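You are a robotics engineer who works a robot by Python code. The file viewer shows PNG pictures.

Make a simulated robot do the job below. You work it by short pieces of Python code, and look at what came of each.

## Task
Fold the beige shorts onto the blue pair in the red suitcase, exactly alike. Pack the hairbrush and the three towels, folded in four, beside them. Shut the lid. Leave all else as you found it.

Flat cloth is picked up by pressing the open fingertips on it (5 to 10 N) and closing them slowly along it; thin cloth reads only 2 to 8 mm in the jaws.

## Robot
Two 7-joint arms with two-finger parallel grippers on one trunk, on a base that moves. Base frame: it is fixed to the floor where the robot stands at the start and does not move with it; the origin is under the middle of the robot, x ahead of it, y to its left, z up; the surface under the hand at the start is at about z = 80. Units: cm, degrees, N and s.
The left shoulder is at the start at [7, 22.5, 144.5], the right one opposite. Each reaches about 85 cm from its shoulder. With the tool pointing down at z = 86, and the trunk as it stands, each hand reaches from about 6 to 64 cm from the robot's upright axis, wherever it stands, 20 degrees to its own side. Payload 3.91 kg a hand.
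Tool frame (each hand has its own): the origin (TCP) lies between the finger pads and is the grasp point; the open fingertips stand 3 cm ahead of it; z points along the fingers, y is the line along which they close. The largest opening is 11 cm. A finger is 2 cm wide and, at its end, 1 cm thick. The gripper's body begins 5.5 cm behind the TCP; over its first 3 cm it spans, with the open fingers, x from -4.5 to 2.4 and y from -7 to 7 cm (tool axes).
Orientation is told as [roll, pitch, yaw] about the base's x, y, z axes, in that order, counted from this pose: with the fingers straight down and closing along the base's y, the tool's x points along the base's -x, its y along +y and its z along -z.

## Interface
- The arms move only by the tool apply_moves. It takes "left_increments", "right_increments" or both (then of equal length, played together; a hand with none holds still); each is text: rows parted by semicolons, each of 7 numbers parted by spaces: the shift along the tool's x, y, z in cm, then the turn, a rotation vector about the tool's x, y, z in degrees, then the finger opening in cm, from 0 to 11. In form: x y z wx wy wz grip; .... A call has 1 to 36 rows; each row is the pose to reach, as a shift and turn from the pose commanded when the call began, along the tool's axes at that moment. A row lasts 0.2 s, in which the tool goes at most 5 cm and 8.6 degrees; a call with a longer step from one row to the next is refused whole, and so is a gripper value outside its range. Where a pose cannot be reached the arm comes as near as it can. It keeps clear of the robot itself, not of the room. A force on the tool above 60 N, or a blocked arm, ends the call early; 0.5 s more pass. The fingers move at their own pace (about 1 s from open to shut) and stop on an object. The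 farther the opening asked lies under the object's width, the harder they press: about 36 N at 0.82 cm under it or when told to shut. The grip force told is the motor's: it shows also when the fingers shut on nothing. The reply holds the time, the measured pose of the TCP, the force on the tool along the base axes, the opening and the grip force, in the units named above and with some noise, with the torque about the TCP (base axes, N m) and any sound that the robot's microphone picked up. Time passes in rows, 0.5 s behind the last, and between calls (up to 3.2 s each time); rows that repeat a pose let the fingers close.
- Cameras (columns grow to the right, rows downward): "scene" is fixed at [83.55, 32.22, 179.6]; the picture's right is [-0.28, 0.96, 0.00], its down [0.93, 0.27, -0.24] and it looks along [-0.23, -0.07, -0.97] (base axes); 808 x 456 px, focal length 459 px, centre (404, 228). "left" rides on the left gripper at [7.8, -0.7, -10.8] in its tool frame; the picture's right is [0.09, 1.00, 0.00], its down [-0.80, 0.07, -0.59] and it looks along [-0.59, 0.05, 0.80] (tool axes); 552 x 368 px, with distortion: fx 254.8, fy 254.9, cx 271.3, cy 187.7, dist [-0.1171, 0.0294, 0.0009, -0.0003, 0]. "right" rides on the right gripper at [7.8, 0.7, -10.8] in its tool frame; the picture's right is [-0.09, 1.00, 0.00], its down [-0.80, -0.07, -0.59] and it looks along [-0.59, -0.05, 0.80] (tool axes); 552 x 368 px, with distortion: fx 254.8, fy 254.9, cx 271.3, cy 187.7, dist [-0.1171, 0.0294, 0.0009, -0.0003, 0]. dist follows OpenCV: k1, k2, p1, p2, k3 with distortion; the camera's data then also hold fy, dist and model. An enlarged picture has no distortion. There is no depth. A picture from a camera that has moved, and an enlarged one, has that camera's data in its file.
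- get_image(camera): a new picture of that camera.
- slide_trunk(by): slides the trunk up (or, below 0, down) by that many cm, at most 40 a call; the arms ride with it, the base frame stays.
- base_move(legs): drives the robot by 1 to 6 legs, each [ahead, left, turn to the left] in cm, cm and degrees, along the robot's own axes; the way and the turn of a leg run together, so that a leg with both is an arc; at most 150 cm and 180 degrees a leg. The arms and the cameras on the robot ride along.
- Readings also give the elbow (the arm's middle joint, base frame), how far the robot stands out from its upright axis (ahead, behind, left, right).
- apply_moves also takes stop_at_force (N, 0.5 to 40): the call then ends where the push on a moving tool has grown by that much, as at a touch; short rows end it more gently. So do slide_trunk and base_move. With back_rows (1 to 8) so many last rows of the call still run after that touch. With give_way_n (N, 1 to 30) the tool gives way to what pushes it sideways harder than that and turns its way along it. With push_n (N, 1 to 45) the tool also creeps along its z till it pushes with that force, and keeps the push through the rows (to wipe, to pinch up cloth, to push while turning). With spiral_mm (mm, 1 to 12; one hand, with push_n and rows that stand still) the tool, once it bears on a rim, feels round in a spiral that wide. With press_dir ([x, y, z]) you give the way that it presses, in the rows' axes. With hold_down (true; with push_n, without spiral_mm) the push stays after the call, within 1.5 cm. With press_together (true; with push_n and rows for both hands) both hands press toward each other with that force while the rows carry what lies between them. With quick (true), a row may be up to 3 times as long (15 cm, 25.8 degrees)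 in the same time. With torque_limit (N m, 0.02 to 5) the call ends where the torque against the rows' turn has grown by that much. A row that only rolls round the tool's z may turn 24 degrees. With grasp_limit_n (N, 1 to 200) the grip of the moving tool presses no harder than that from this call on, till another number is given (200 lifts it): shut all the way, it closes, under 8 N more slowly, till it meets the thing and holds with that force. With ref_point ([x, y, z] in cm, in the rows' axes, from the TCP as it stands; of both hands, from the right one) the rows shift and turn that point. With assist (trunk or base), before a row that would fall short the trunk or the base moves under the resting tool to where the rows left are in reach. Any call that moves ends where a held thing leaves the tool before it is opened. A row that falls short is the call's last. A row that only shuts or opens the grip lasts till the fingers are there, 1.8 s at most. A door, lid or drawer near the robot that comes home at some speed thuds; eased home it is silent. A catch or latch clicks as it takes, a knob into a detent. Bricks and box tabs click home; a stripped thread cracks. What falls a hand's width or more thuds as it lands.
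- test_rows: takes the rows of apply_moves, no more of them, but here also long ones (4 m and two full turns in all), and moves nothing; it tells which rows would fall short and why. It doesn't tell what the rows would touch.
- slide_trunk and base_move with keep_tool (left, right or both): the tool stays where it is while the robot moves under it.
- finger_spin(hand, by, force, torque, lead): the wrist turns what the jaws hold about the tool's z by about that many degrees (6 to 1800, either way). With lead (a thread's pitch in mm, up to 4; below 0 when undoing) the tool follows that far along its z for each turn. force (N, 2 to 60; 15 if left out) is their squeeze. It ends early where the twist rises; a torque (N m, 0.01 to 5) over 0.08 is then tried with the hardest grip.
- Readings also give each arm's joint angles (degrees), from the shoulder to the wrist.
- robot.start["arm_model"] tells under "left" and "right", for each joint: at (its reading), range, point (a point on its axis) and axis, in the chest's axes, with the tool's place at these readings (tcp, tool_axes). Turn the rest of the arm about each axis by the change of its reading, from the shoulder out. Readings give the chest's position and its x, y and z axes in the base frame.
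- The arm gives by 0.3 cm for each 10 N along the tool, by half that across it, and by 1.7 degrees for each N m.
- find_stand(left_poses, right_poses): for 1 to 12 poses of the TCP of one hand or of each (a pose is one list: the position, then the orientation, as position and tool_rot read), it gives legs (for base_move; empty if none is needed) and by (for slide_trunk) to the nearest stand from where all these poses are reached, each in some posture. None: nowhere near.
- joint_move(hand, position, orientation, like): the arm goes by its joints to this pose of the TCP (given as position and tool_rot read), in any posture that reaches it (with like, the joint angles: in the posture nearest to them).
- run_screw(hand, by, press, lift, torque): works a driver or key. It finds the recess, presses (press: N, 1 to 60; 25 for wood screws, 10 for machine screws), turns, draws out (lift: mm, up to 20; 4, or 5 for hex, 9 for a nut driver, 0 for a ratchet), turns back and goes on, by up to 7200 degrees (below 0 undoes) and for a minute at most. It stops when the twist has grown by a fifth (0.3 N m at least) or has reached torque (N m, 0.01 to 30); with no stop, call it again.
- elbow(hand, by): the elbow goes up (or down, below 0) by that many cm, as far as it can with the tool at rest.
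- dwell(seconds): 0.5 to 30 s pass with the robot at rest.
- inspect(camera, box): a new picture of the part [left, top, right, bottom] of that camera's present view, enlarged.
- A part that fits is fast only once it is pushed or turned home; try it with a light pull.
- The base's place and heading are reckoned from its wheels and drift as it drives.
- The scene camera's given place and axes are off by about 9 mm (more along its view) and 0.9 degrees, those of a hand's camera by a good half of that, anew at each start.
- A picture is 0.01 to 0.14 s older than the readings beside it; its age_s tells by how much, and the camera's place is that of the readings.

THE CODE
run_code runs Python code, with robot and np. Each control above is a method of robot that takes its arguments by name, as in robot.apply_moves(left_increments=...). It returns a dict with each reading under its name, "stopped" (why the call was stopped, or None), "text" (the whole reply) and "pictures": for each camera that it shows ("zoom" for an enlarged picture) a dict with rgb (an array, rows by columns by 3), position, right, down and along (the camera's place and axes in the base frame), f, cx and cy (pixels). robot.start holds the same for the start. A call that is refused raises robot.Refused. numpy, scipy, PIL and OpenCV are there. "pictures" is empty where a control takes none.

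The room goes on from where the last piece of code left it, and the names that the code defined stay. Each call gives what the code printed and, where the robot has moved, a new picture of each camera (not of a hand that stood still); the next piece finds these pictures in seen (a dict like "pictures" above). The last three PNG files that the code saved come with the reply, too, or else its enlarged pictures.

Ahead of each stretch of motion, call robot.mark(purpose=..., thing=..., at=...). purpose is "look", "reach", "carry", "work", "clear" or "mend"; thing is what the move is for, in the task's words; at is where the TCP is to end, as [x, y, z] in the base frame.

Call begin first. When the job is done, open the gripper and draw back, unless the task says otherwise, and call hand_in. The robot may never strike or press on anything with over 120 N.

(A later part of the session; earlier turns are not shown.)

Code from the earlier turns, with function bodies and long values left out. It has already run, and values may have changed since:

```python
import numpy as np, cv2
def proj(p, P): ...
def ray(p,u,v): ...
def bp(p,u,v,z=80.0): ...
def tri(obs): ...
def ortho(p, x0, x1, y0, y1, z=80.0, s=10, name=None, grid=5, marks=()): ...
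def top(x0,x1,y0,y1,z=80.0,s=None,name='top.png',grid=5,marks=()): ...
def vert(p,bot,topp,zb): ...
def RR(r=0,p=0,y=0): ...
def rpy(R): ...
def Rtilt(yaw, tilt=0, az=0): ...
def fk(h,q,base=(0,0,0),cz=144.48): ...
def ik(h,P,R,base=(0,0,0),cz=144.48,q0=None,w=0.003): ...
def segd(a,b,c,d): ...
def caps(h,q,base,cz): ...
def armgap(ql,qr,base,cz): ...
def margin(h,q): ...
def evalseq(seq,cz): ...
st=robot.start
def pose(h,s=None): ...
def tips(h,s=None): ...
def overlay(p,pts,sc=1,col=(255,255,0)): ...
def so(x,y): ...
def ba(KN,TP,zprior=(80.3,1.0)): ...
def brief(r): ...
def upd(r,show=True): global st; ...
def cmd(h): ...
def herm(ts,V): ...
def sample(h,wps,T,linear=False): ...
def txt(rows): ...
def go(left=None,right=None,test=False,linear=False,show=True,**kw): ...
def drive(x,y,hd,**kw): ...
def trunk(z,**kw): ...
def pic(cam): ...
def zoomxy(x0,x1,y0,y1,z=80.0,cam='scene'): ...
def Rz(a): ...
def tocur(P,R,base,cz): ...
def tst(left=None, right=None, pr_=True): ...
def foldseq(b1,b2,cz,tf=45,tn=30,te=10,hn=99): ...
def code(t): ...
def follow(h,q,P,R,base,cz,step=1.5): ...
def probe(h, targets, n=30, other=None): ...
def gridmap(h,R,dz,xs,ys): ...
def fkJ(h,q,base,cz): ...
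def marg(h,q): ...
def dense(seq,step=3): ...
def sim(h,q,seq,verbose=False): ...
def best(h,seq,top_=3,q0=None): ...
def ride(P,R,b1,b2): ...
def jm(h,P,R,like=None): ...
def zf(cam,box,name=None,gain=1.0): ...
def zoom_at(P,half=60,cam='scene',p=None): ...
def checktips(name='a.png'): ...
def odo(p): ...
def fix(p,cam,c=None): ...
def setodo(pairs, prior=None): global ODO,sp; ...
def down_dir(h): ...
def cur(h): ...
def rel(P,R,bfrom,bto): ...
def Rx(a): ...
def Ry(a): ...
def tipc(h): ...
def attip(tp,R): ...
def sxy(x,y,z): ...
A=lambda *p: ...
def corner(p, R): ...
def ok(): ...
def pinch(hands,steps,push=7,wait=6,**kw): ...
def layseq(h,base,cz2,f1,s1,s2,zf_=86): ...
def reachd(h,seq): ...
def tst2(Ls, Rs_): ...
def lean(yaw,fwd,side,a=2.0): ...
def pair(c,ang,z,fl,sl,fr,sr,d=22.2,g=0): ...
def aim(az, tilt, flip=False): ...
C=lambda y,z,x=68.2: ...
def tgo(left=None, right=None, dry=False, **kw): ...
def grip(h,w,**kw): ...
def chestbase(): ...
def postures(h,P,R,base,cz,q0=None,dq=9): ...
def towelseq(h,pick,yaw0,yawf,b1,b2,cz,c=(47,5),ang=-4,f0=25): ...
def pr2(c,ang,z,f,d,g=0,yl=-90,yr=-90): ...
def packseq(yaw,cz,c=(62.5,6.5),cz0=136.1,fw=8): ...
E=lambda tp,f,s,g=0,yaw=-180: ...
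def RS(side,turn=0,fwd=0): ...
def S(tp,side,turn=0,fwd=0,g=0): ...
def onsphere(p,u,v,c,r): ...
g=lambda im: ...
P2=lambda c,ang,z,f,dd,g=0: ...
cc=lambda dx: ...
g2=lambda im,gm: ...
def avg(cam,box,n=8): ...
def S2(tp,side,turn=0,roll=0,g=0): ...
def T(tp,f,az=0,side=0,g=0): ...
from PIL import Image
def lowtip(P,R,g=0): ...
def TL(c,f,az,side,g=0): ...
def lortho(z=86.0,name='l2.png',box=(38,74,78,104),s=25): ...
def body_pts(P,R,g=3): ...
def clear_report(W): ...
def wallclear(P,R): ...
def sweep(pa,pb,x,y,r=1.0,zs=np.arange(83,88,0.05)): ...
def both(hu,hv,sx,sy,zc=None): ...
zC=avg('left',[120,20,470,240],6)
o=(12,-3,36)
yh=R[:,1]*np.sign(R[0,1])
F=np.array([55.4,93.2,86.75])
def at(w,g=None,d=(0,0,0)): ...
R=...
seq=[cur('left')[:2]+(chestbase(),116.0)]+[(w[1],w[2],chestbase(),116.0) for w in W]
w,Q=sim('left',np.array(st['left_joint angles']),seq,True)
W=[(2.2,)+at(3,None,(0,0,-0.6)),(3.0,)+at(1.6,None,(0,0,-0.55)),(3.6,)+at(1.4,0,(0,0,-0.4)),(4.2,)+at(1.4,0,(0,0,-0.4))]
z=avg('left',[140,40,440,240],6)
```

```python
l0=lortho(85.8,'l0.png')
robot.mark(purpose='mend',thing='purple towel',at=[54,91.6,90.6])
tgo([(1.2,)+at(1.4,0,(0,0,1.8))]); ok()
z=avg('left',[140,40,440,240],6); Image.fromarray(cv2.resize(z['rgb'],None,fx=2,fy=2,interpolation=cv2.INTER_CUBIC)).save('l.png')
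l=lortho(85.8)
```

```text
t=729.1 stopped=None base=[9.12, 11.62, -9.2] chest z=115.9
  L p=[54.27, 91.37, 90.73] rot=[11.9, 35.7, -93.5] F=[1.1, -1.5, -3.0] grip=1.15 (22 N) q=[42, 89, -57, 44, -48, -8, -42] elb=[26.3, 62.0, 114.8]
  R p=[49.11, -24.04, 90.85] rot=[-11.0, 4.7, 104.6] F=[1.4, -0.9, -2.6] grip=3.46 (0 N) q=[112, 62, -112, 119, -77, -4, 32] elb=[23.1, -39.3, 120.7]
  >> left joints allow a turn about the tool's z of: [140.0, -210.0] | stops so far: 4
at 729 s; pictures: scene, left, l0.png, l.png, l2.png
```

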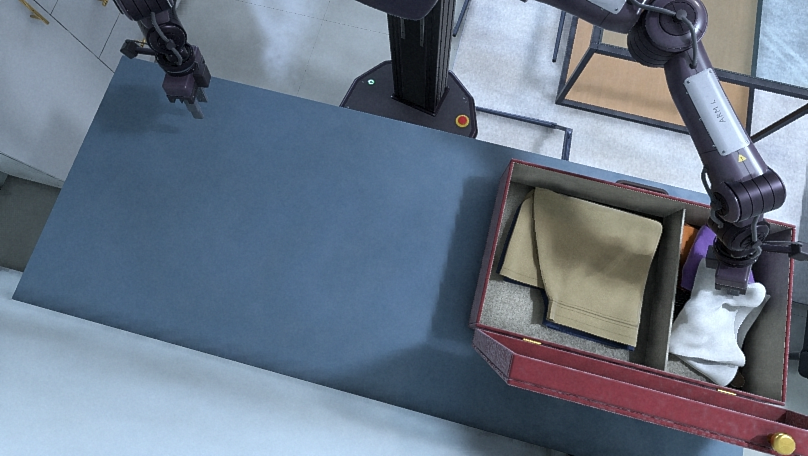

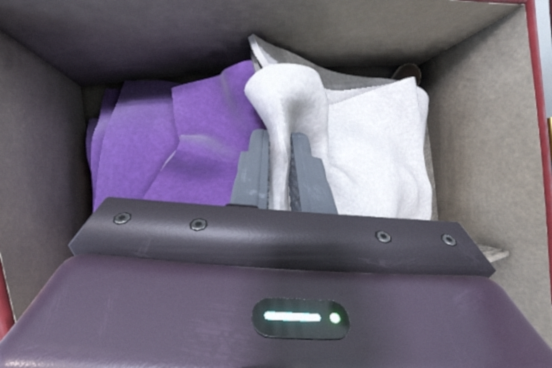

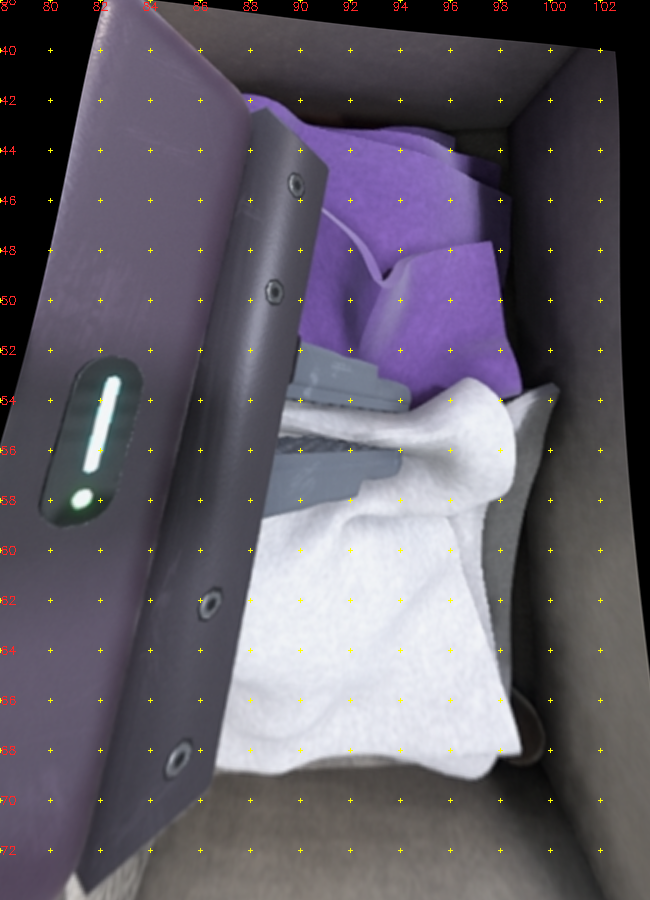

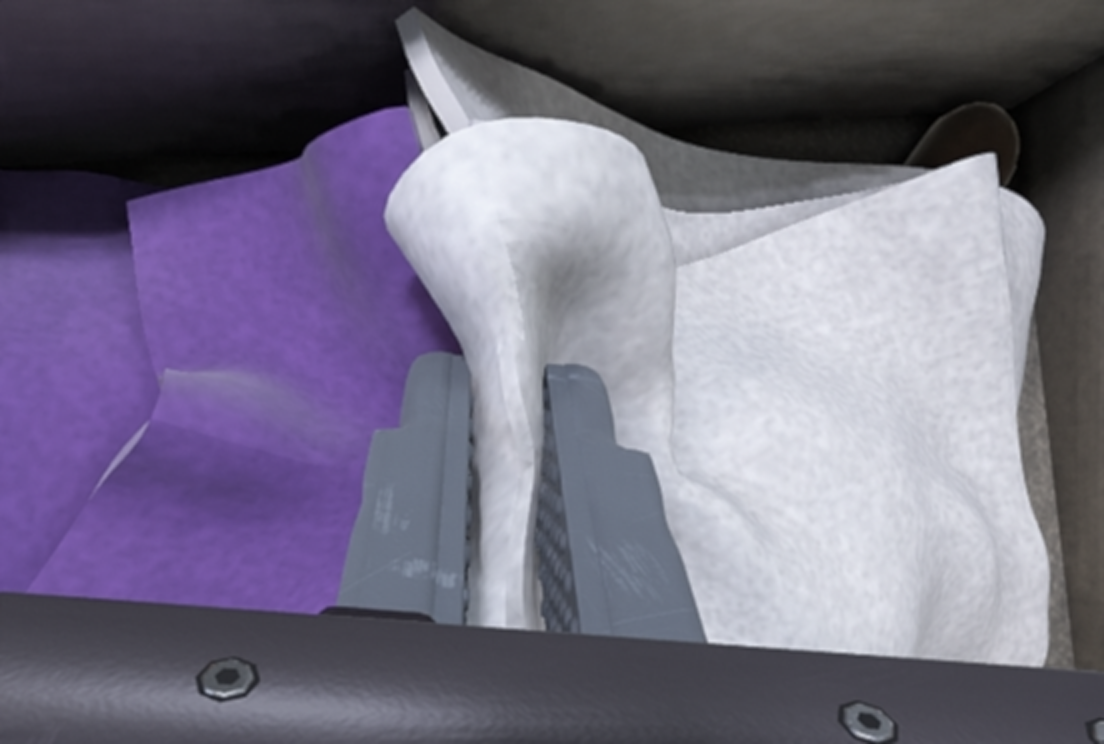

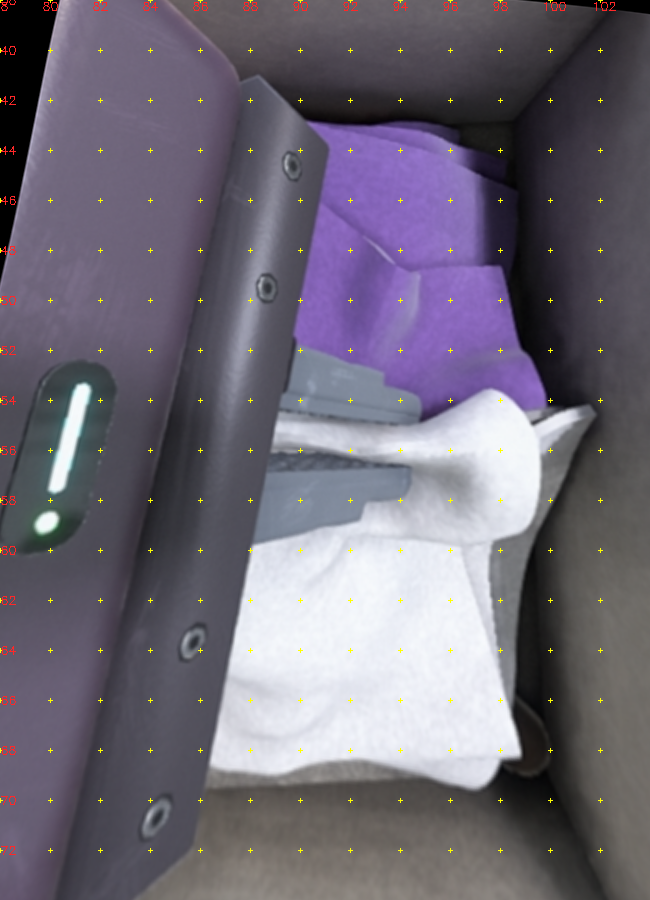

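```python
robot.mark(purpose='mend',thing='purple towel',at=[51.4,92,88.4])
W=[(1.2,)+at(1.4,0,(0,0,-0.65)),(1.4,)+at(1.4,1.5,(0,0,-0.7)),(2.4,)+at(3,None,(0,0,-0.7)),(4.8,)+at(7,None,(0,0,-0.15))]
tgo(W,linear=True); ok()
z=avg('left',[100,20,440,240],6); Image.fromarray(cv2.resize(z['rgb'],None,fx=2,fy=2,interpolation=cv2.INTER_CUBIC)).save('l.png')
l=lortho(85.8)
```

```text
t=734.9 stopped=None base=[9.12, 11.62, -9.2] chest z=115.9
  L p=[51.6, 91.84, 88.37] rot=[11.8, 35.8, -93.3] F=[3.7, -3.2, -2.0] grip=6.95 (0 N) q=[37, 93, -65, 49, -41, -3, -33] elb=[25.0, 62.3, 115.9]
  R p=[49.1, -24.05, 90.85] rot=[-11.0, 4.7, 104.6] F=[1.4, -0.6, -2.6] grip=3.46 (0 N) q=[112, 62, -112, 119, -77, -4, 32] elb=[23.1, -39.3, 120.7]
  >> left joints allow a turn about the tool's z of: [220.0, -210.0] | stops so far: 4
at 735 s; pictures: scene, left, l.png, l2.png
```

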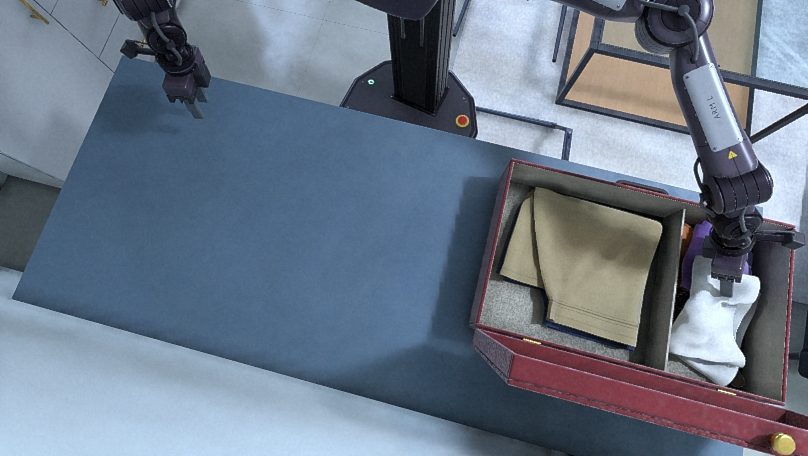

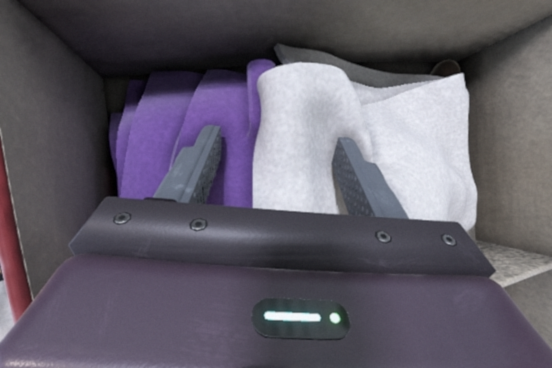

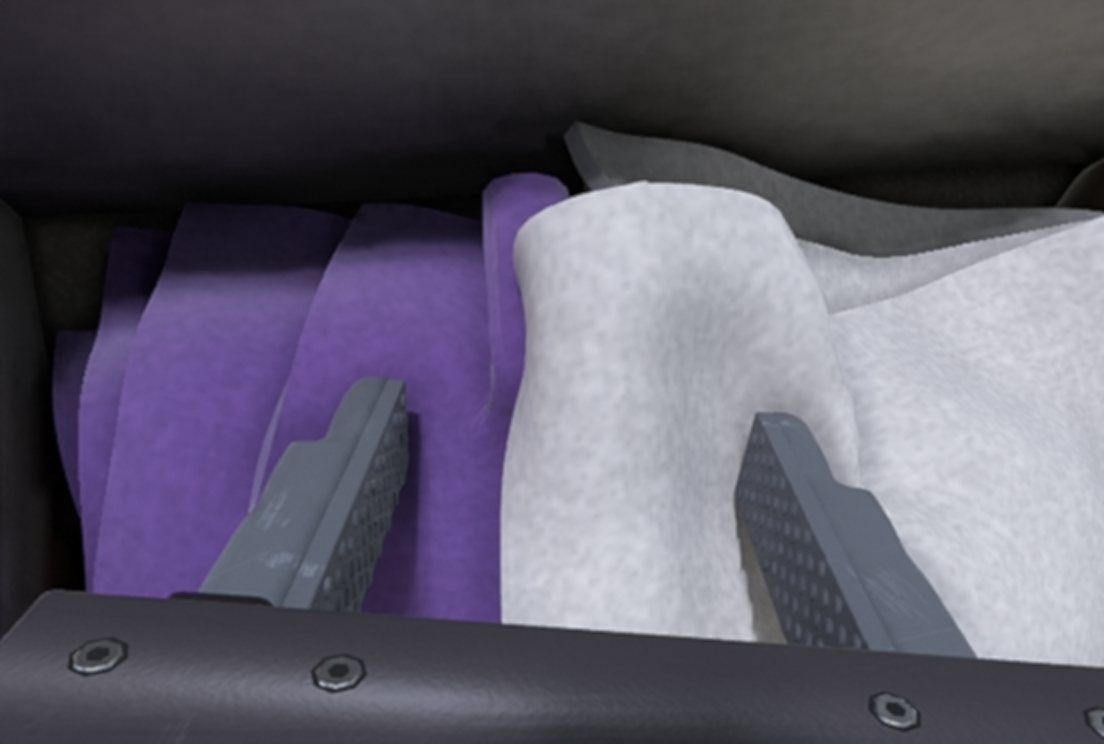

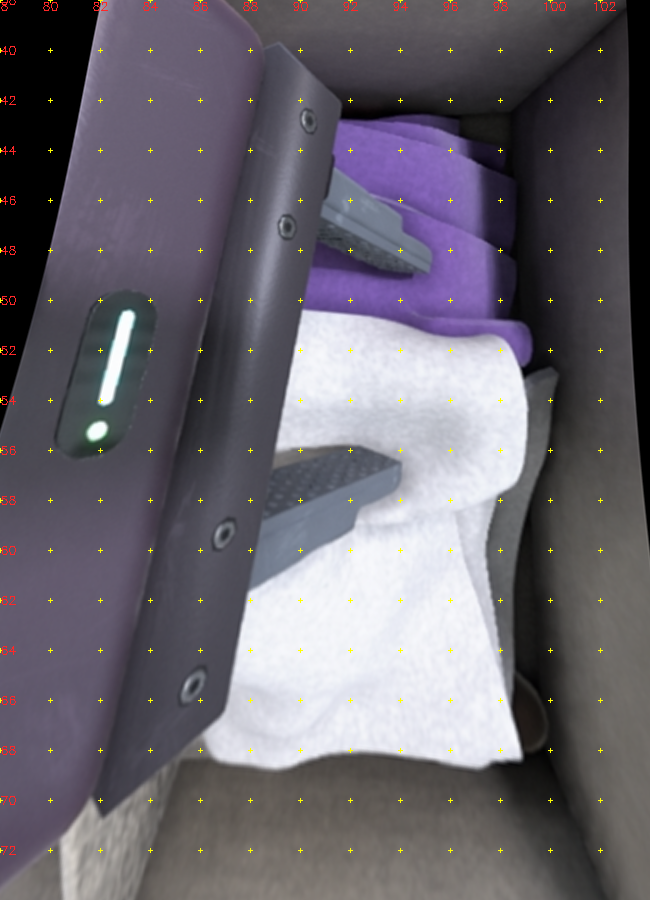

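```python
o2=(9,-6,40); R=T([0,0,0],*o2)[1]; yh2=R[:,1]*np.sign(R[0,1])
F2=np.array([56.5,95.3,86.1])
def at2(w,g=None,d=(0,0,0)): return T(F2-yh2*w/2+d,*o2,w if g is None else g)
for w in (6.5,8.5,11):
    P,R,_=at2(w); print(w,np.round([P+R@[x,sg*w/2,3] for sg in(-1,1) for x in(-1,1)],2).tolist(), lowtip(P,R,w).round(2))
W=[(1.0,)+at(7,None,(0,0,3)),(2.0,)+at2(6.5,None,(0,0,3.3))]
W2=[(1.2,)+at2(6.5),(3.8,)+at2(11,None,(0,0,0.5))]
seq=[cur('left')[:2]+(chestbase(),116.0)]+[(w[1],w[2],chestbase(),116.0) for w in W+W2]
w,Q=sim('left',np.array(st['left_joint angles']),seq,True); print(w,[wallclear(*x[1:3]) for x in W+W2])
assert w[0]>8
robot.mark(purpose='mend',thing='purple towel',at=[round(float(v),1) for v in W2[-1][1]])
tgo(W); ok()
z=avg('left',[100,40,440,260],6); Image.fromarray(cv2.resize(z['rgb'],None,fx=2,fy=2,interpolation=cv2.INTER_CUBIC)).save('l.png')
l=lortho(85.5)
p=top(38,78,76,106,z=86,name='top.png',grid=2)
```

```text
6.5 [[50.1, 95.86, 84.68], [50.26, 97.38, 85.96], [56.42, 94.54, 85.46], [56.58, 96.06, 86.74]] [49.13 96.06 84.56]
8.5 [[48.16, 96.27, 84.44], [48.32, 97.79, 85.72], [56.42, 94.54, 85.46], [56.58, 96.06, 86.74]] [47.19 96.47 84.32]
11 [[45.73, 96.77, 84.14], [45.89, 98.3, 85.42], [56.42, 94.54, 85.46], [56.58, 96.06, 86.74]] [44.76 96.98 84.02]
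     [51.3 92.1 88.4] [ 38.  94. -63.  48. -43.  -4. -36.] 38 j4 elb [ 24.  59. 117.]
     [51.3 92.1 91.5] [ 40.  96. -60.  49. -47.  -6. -39.] 37 j5 elb [ 23.  59. 118.]
     [52.7 94.1 91.3] [ 42.  89. -53.  38. -47. -12. -51.] 28 j4 elb [ 26.  58. 115.]
     [52.7 94.1 88. ] [ 39.  86. -56.  36. -42. -10. -49.] 26 j4 elb [ 27.  58. 114.]
     [50.5 94.6 88.2] [ 33.  91. -59.  42. -40.  -5. -42.] 32 j4 elb [ 25.  59. 116.]
(26.2, 'j4', '5/7') [(np.float64(2.3), np.float64(6.4), np.float64(9.8), np.float64(92.1)), (np.float64(3.4), np.float64(6.9), np.float64(8.3), np.float64(91.7)), (np.float64(2.6), np.float64(4.6), np.float64(6.9), np.float64(88.4)), (np.float64(0.4), np.float64(5.1), np.float64(6.5), np.float64(88.6))]
t=737.8 stopped=None base=[9.12, 11.62, -9.2] chest z=115.9
  L p=[52.9, 93.83, 91.18] rot=[9.3, 39.8, -96.1] F=[0.0, -1.4, -2.4] grip=6.66 (0 N) q=[38, 89, -55, 41, -45, -9, -46] elb=[26.3, 62.0, 114.7]
  R p=[49.1, -24.05, 90.85] rot=[-11.0, 4.7, 104.6] F=[1.4, -0.6, -2.6] grip=3.46 (0 N) q=[112, 62, -112, 119, -77, -4, 32] elb=[23.1, -39.3, 120.7]
  >> left joints allow a turn about the tool's z of: [140.0, -210.0] | stops so far: 4
at 738 s; pictures: scene, left, l.png, l2.png, top.png
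```

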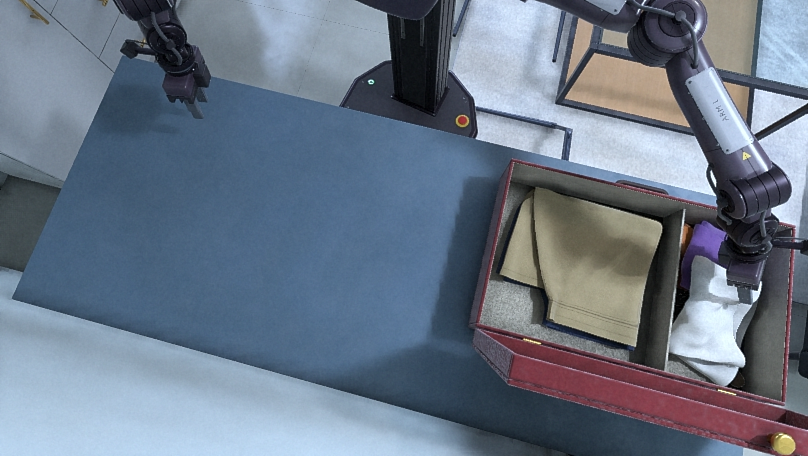

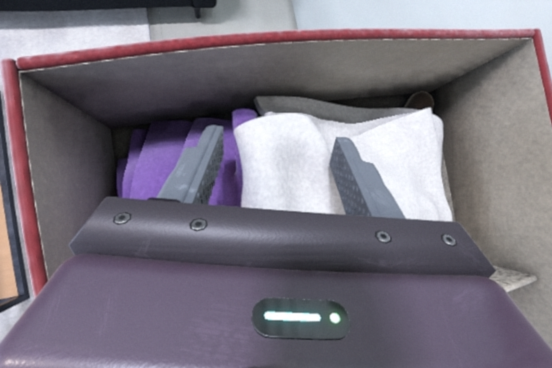

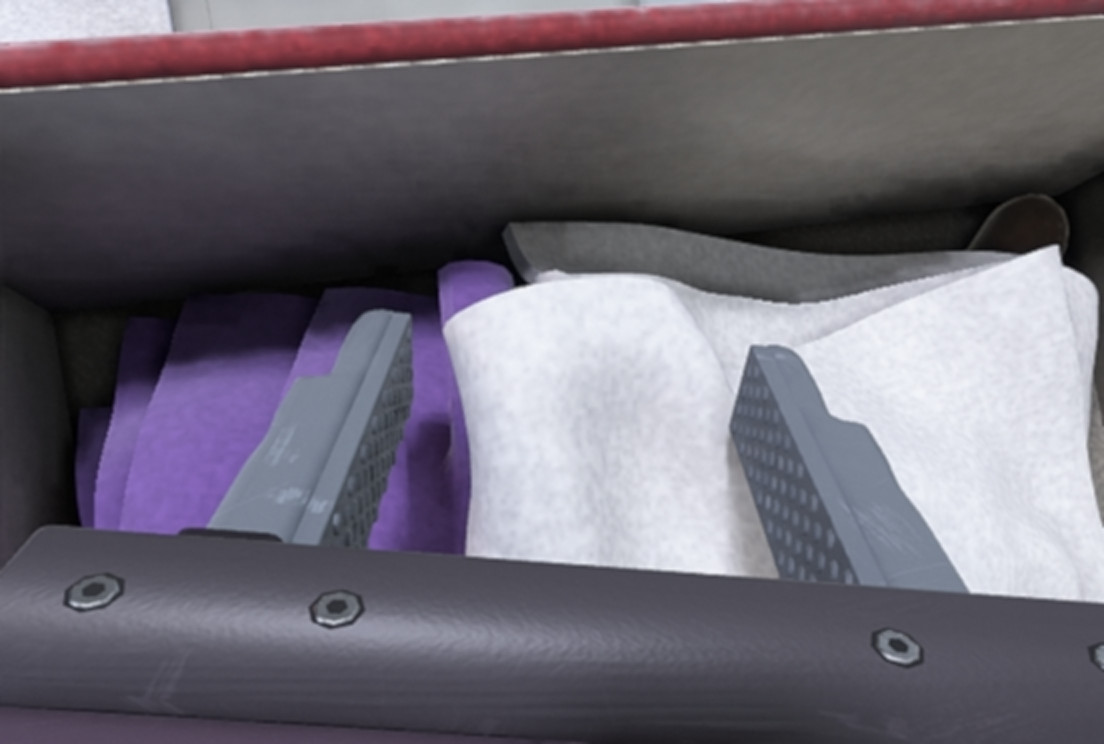

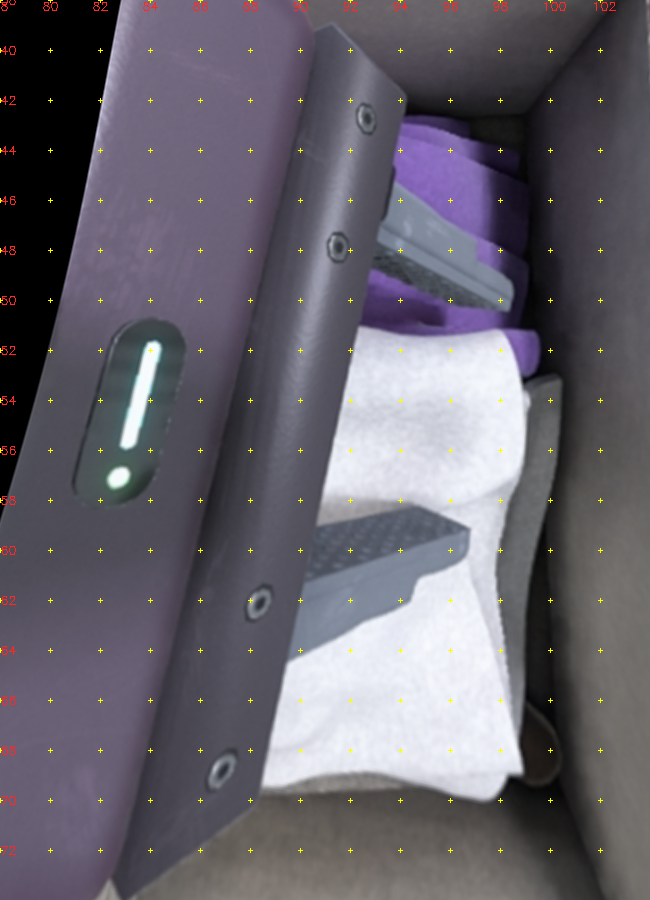

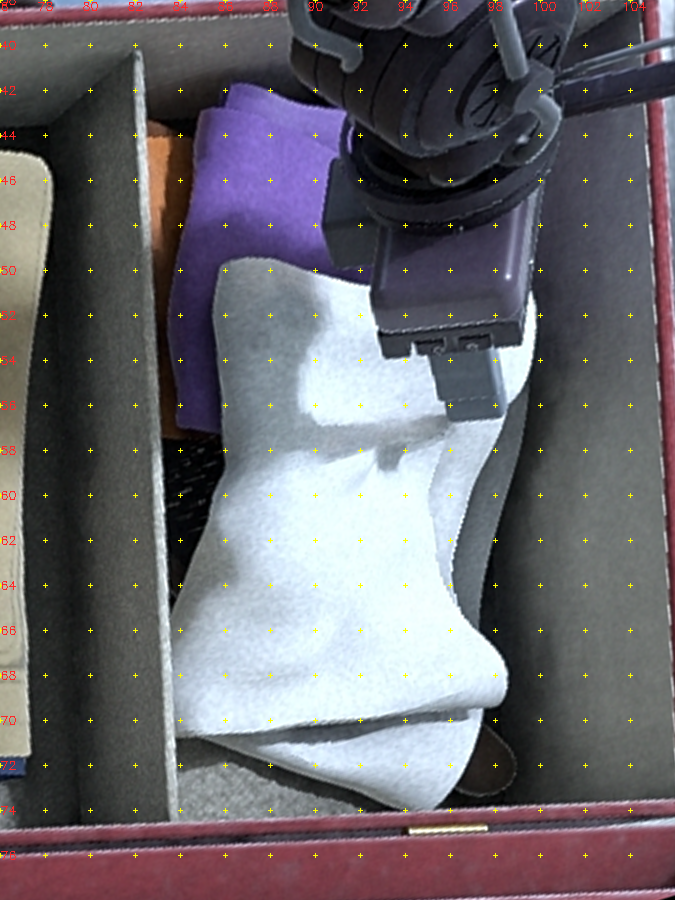

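```python
o2=(8,-1,41); R=T([0,0,0],*o2)[1]; yh2=R[:,1]*np.sign(R[0,1])
F2=np.array([56.7,95.7,85.95])
for w in (6.5,8.5,11):
    P,R,_=at2(w); print(w,np.round([P+R@[x,sg*w/2,3] for sg in(-1,1) for x in(-1,1)],2).tolist(), lowtip(P,R,w).round(2))
W2=[(1.4,)+at2(6.6),(1.6,)+at2(6.6),(4.0,)+at2(11,None,(0,0,0.25)),(4.4,)+at2(11,None,(0,0,0.25))]
seq=[cur('left')[:2]+(chestbase(),116.0)]+[(w[1],w[2],chestbase(),116.0) for w in W2]
w,Q=sim('left',np.array(st['left_joint angles']),seq,True); print(w,[wallclear(*x[1:3]) for x in W2])
assert w[0]>8 and min(min(wallclear(w[1],w[2])[:3]) for w in W2)>0.9
tgo(W2,linear=True); ok()
z=avg('left',[60,40,440,260],6); Image.fromarray(cv2.resize(z['rgb'],None,fx=2,fy=2,interpolation=cv2.INTER_CUBIC)).save('l.png')
l=lortho(85.5)
```

```text
6.5 [[50.26, 95.65, 84.61], [50.29, 97.16, 85.92], [56.69, 94.95, 85.29], [56.71, 96.45, 86.61]] [49.27 95.76 84.51]
8.5 [[48.28, 95.87, 84.4], [48.31, 97.38, 85.71], [56.69, 94.95, 85.29], [56.71, 96.45, 86.61]] [47.3  95.98 84.3 ]
11 [[45.81, 96.14, 84.14], [45.84, 97.65, 85.45], [56.69, 94.95, 85.29], [56.71, 96.45, 86.61]] [44.82 96.25 84.03]
     [52.7 94.1 91.3] [ 41.  89. -52.  39. -47. -12. -51.] 29 j4 elb [ 26.  58. 115.]
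     [53.  94.1 87.8] [ 42.  82. -52.  32. -45. -18. -51.] 22 j4 elb [ 28.  58. 113.]
     [53.  94.1 87.8] [ 42.  82. -52.  32. -45. -18. -51.] 22 j4 elb [ 28.  58. 113.]
     [50.8 94.4 87.9] [ 35.  88. -54.  39. -44. -13. -42.] 29 j4 elb [ 26.  58. 114.]
     [50.8 94.4 87.9] [ 35.  88. -54.  39. -44. -13. -42.] 29 j4 elb [ 26.  58. 114.]
(22.0, 'j4', '3/6') [(np.float64(3.8), np.float64(4.8), np.float64(7.7), np.float64(88.3)), (np.float64(3.8), np.float64(4.8), np.float64(7.7), np.float64(88.3)), (np.float64(1.6), np.float64(5.0), np.float64(7.5), np.float64(88.3)), (np.float64(1.6), np.float64(5.0), np.float64(7.5), np.float64(88.3))]
t=742.3 stopped=None base=[9.12, 11.62, -9.2] chest z=115.9
  L p=[51.08, 94.11, 87.83] rot=[8.1, 40.9, -91.0] F=[2.3, -1.6, -1.1] grip=11.02 (0 N) q=[34, 87, -58, 41, -43, -11, -38] elb=[26.8, 61.8, 113.6]
  R p=[49.1, -24.05, 90.85] rot=[-11.0, 4.7, 104.6] F=[1.4, -0.6, -2.6] grip=3.46 (0 N) q=[112, 62, -112, 119, -77, -4, 32] elb=[23.1, -39.3, 120.7]
  >> left joints allow a turn about the tool's z of: [140.0, -200.0] | stops so far: 4
at 742 s; pictures: scene, left, l.png, l2.png
```

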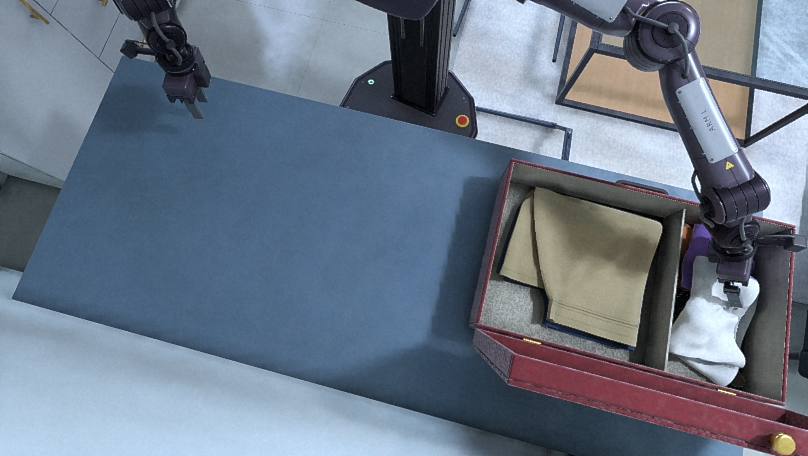

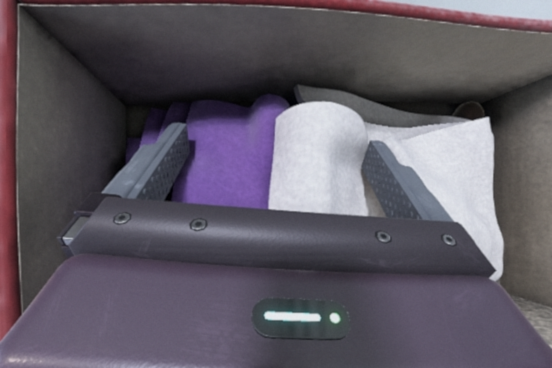

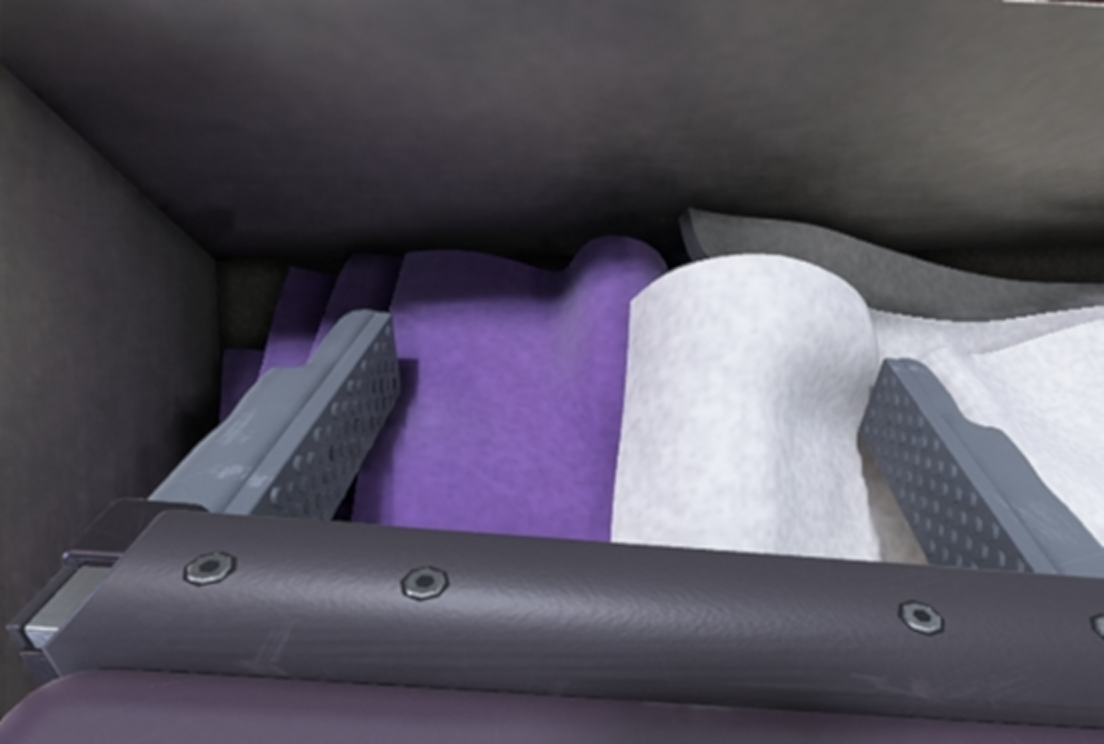

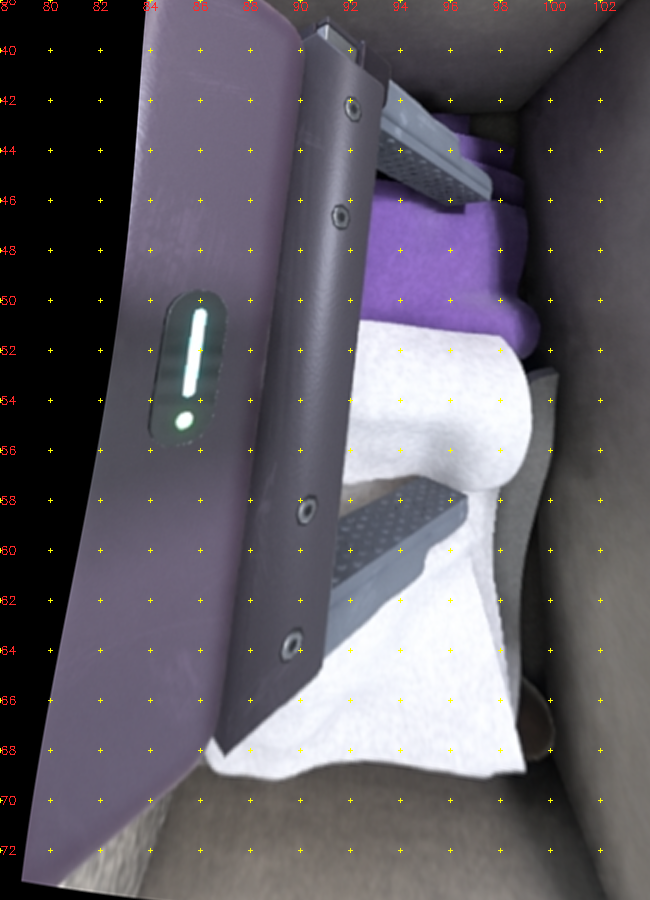

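```python
robot.mark(purpose='clear',thing='purple towel',at=[52,92,94])
W=[(1.2,)+at2(11,None,(0,0,4.3)),(2.4,)+T([52.5,93.3,91.8],8,-1,36,5.0)]
tgo(W); ok()
zA=avg('left',[100,30,460,250],8); Image.fromarray(cv2.resize(zA['rgb'],None,fx=2,fy=2,interpolation=cv2.INTER_CUBIC)).save('l.png')
l=lortho(86)
p=top(38,78,76,106,z=86,name='top.png',grid=2)
```

```text
t=745.3 stopped=None base=[9.12, 11.62, -9.2] chest z=115.9
  L p=[52.22, 91.38, 94.2] rot=[8.0, 35.9, -91.3] F=[1.2, -0.4, -2.8] grip=5.40 (0 N) q=[38, 92, -47, 45, -57, -15, -42] elb=[25.7, 62.1, 115.9]
  R p=[49.08, -24.04, 90.86] rot=[-11.0, 4.7, 104.6] F=[1.4, -0.7, -2.6] grip=3.46 (0 N) q=[112, 62, -112, 119, -77, -4, 32] elb=[23.1, -39.3, 120.7]
  >> left joints allow a turn about the tool's z of: [230.0, -210.0] | stops so far: 4
at 745 s; pictures: scene, left, l.png, l2.png, top.png
```

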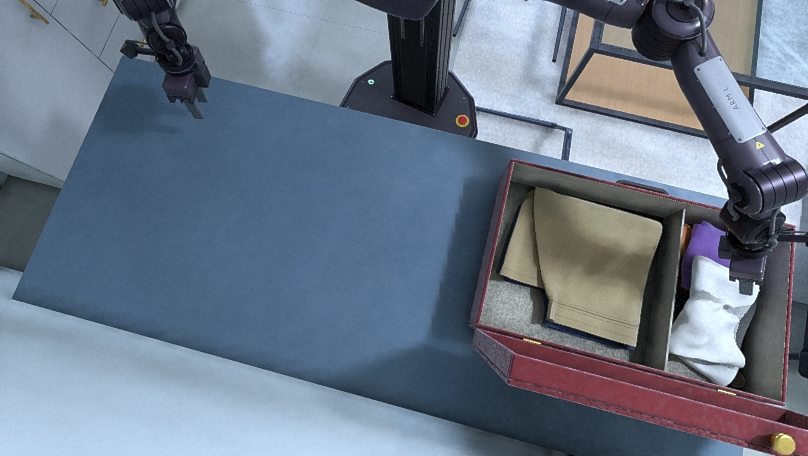

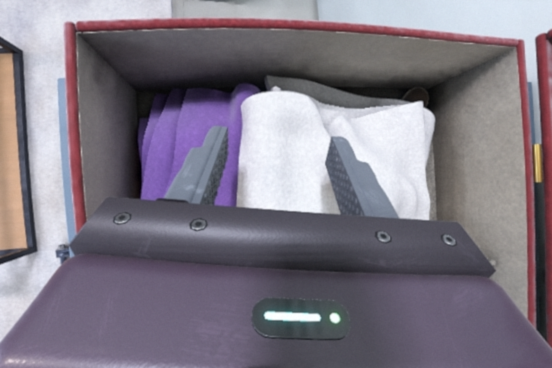

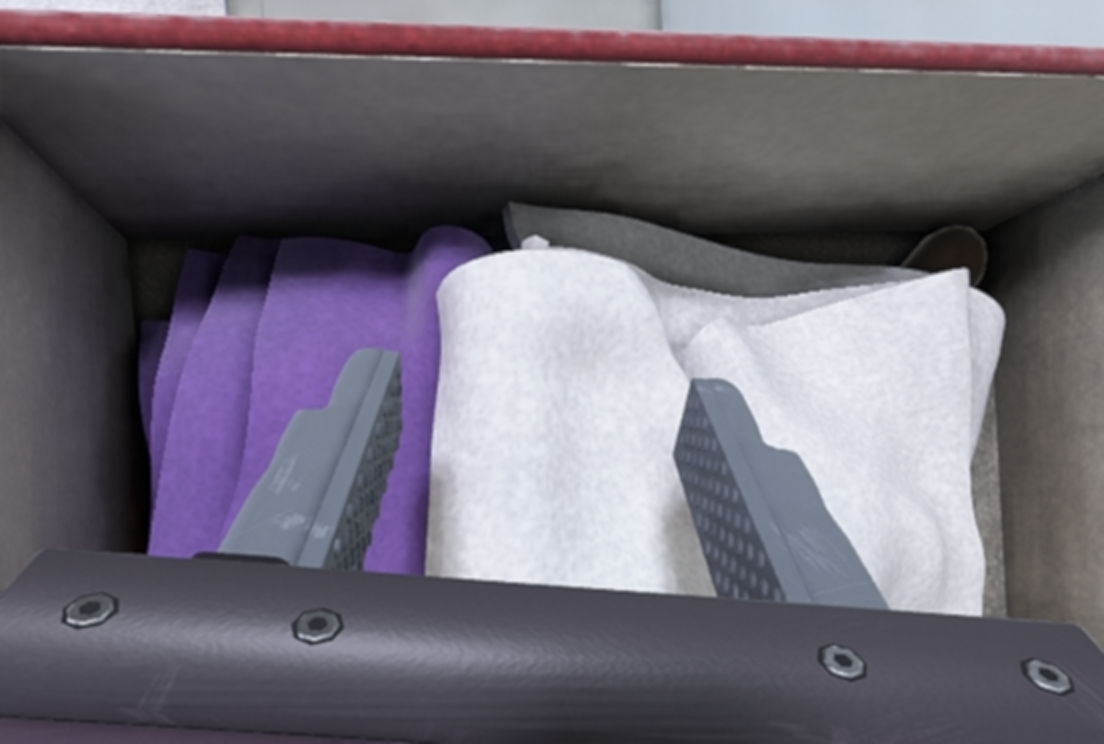

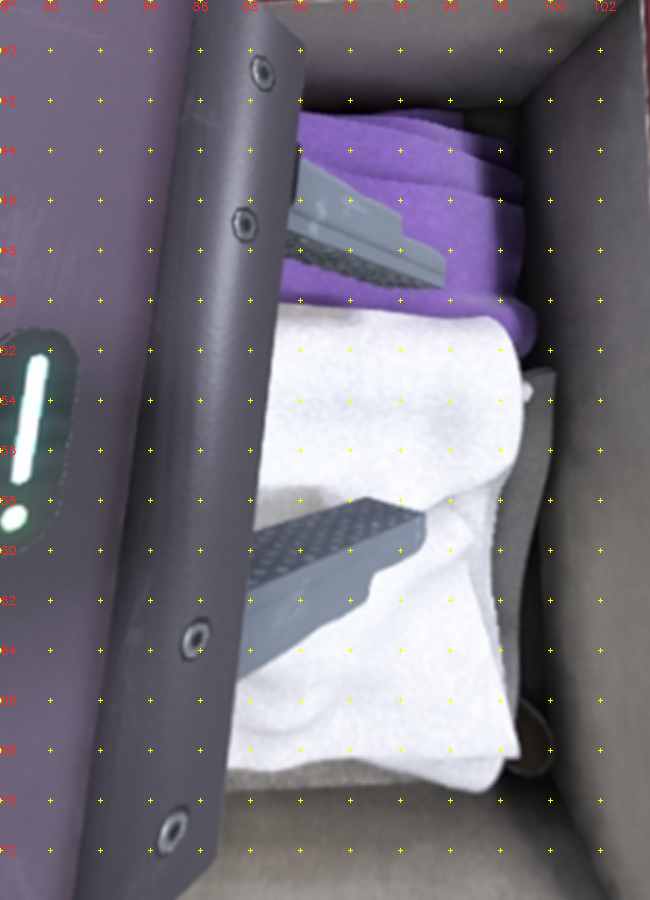

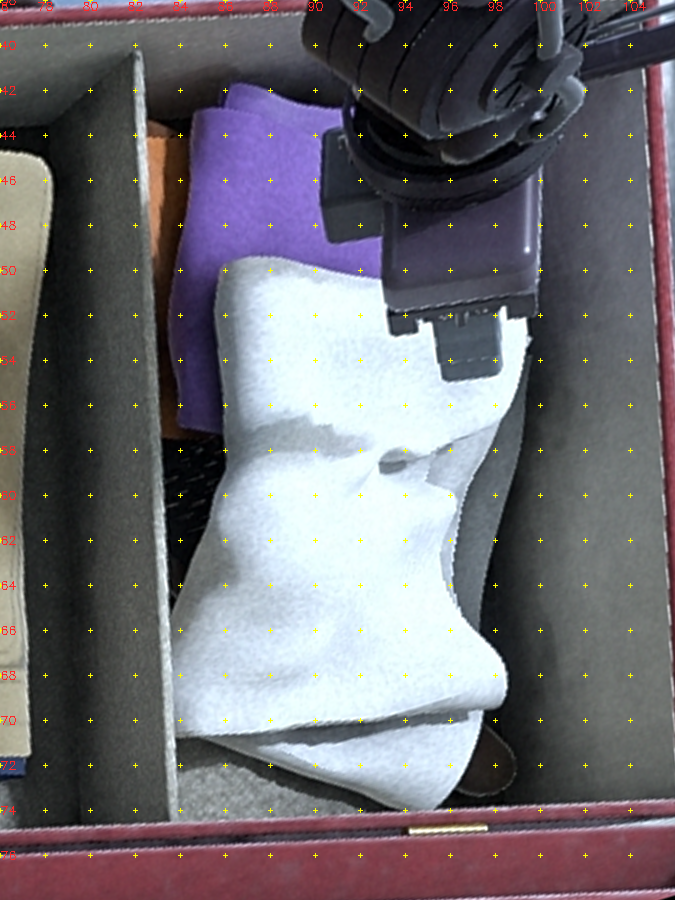

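```python
o3=(8,2,31); R3=T([0,0,0],*o3)[1]; yh3=R3[:,1]*np.sign(R3[0,1])
def near_at(N,w,g=None):
    # N: lower corner of the near finger's inner tip edge
    return T(np.array(N)+R3[:,0]*1.0+yh3*w/2,*o3,w if g is None else g)
W0=[(0.8,)+near_at([49.3,90.6,89.0],6.2),(2.2,)+near_at([49.3,90.6,85.35],6.2)]
W1=[(1.6,)+near_at([52.3,90.5,85.35],3.2),(2.6,)+near_at([54.0,90.45,85.9],1.5),(3.2,)+near_at([54.2,90.45,86.0],1.2,0),(3.8,)+near_at([54.2,90.45,86.0],1.2,0)]
for w in W0+W1:
    P,R,g=w[1:]; g=max(g,1.2); print(np.round([P+R@[x,sg*g/2,3] for sg in(-1,1) for x in(-1,)],2).tolist(),wallclear(P,R))
seq=[cur('left')[:2]+(chestbase(),116.0)]+[(w[1],w[2],chestbase(),116.0) for w in W0+W1]
w,Q=sim('left',np.array(st['left_joint angles']),seq); print(w)
assert w[0]>8
robot.mark(purpose='reach',thing='grey towel',at=[round(float(v),1) for v in W1[-1][1]])
tgo(W0); ok()
z=avg('left',[100,30,460,250],6); Image.fromarray(cv2.resize(z['rgb'],None,fx=2,fy=2,interpolation=cv2.INTER_CUBIC)).save('l.png')
```

```text
[[49.3, 90.6, 89.0], [55.45, 90.37, 89.74]] (np.float64(4.5), np.float64(6.3), np.float64(13.0), np.float64(93.9))
[[49.3, 90.6, 85.35], [55.45, 90.37, 86.09]] (np.float64(3.5), np.float64(2.9), np.float64(11.7), np.float64(90.3))
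[[52.3, 90.5, 85.35], [55.47, 90.38, 85.73]] (np.float64(4.9), np.float64(2.8), np.float64(11.7), np.float64(90.1))
[[54.0, 90.45, 85.9], [55.49, 90.39, 86.08]] (np.float64(5.8), np.float64(3.1), np.float64(11.8), np.float64(90.6))
[[54.2, 90.45, 86.0], [55.39, 90.41, 86.14]] (np.float64(5.9), np.float64(3.2), np.float64(11.9), np.float64(90.6))
[[54.2, 90.45, 86.0], [55.39, 90.41, 86.14]] (np.float64(5.9), np.float64(3.2), np.float64(11.9), np.float64(90.6))
(20.8, 'j4', '7/8')
t=747.8 stopped=None base=[9.12, 11.62, -9.2] chest z=115.9
  L p=[52.15, 89.49, 88.8] rot=[8.1, 30.7, -88.1] F=[0.1, -1.5, 0.1] grip=6.19 (0 N) q=[37, 88, -50, 43, -57, -12, -36] elb=[26.8, 61.8, 114.1]
  R p=[49.09, -24.06, 90.85] rot=[-11.0, 4.7, 104.6] F=[0.7, -0.5, -3.2] grip=3.46 (0 N) q=[112, 62, -112, 119, -77, -4, 32] elb=[23.1, -39.3, 120.7]
  >> left joints allow a turn about the tool's z of: [140.0, -200.0] | stops so far: 4
at 748 s; pictures: scene, left, l.png
```

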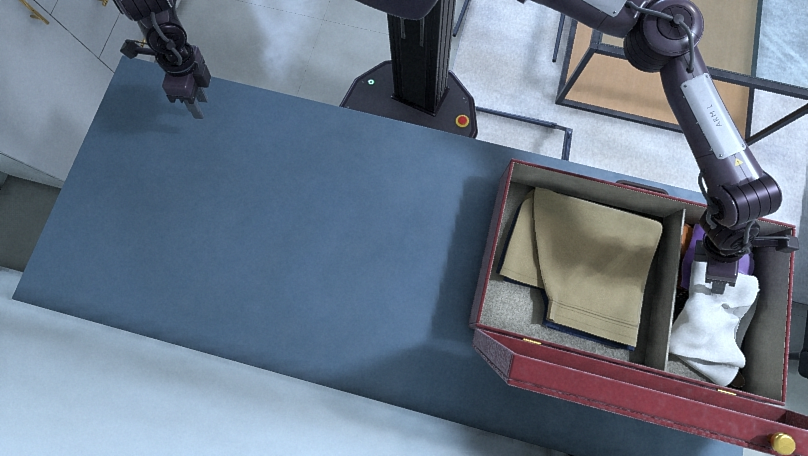

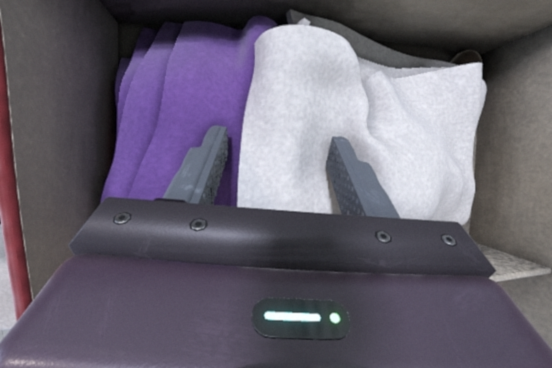

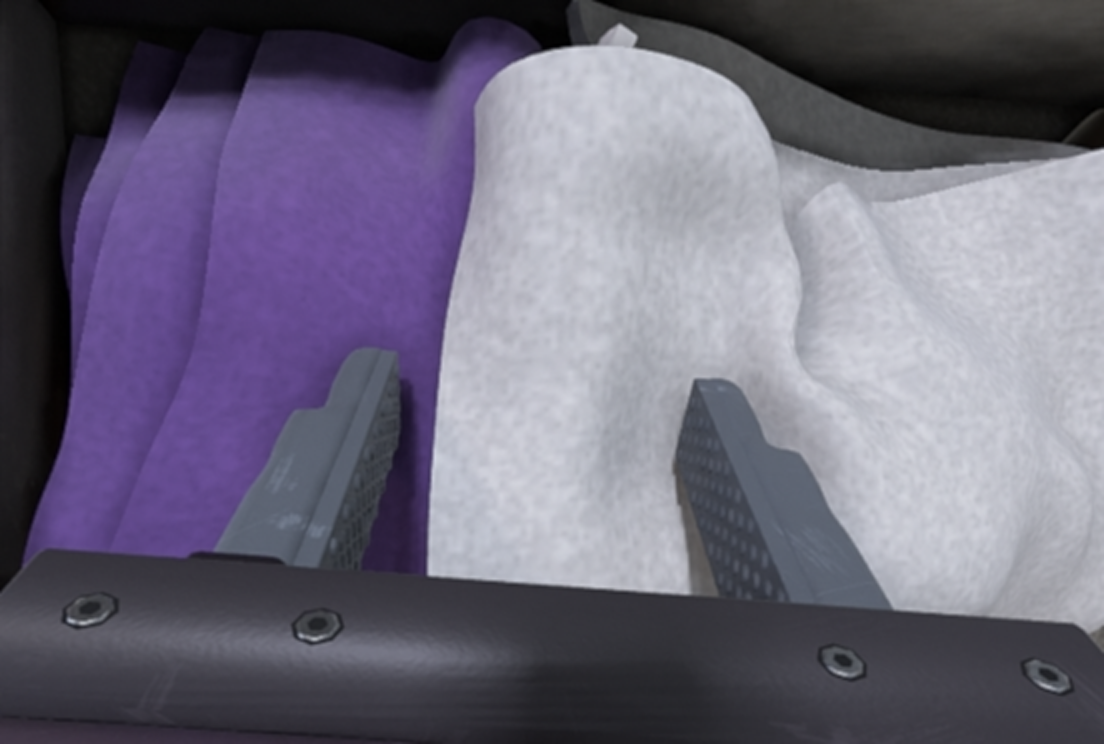

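```python
l0=lortho(85.5,'l0.png')
tgo(W1[:1],linear=True); ok()
z=avg('left',[100,10,460,230],6); Image.fromarray(cv2.resize(z['rgb'],None,fx=2,fy=2,interpolation=cv2.INTER_CUBIC)).save('l.png')
l=lortho(85.5)
```

```text
t=750.1 stopped=None base=[9.12, 11.62, -9.2] chest z=115.9
  L p=[53.64, 89.46, 88.57] rot=[8.2, 30.8, -88.0] F=[0.4, -1.4, -0.6] grip=3.17 (0 N) q=[41, 83, -46, 37, -58, -17, -42] elb=[28.4, 61.3, 112.7]
  R p=[49.09, -24.05, 90.85] rot=[-11.0, 4.7, 104.6] F=[0.8, -0.6, -3.6] grip=3.46 (0 N) q=[112, 62, -112, 119, -77, -4, 32] elb=[23.1, -39.3, 120.7]
  >> left joints allow a turn about the tool's z of: [140.0, -200.0] | stops so far: 4
at 750 s; pictures: scene, left, l0.png, l.png, l2.png
```

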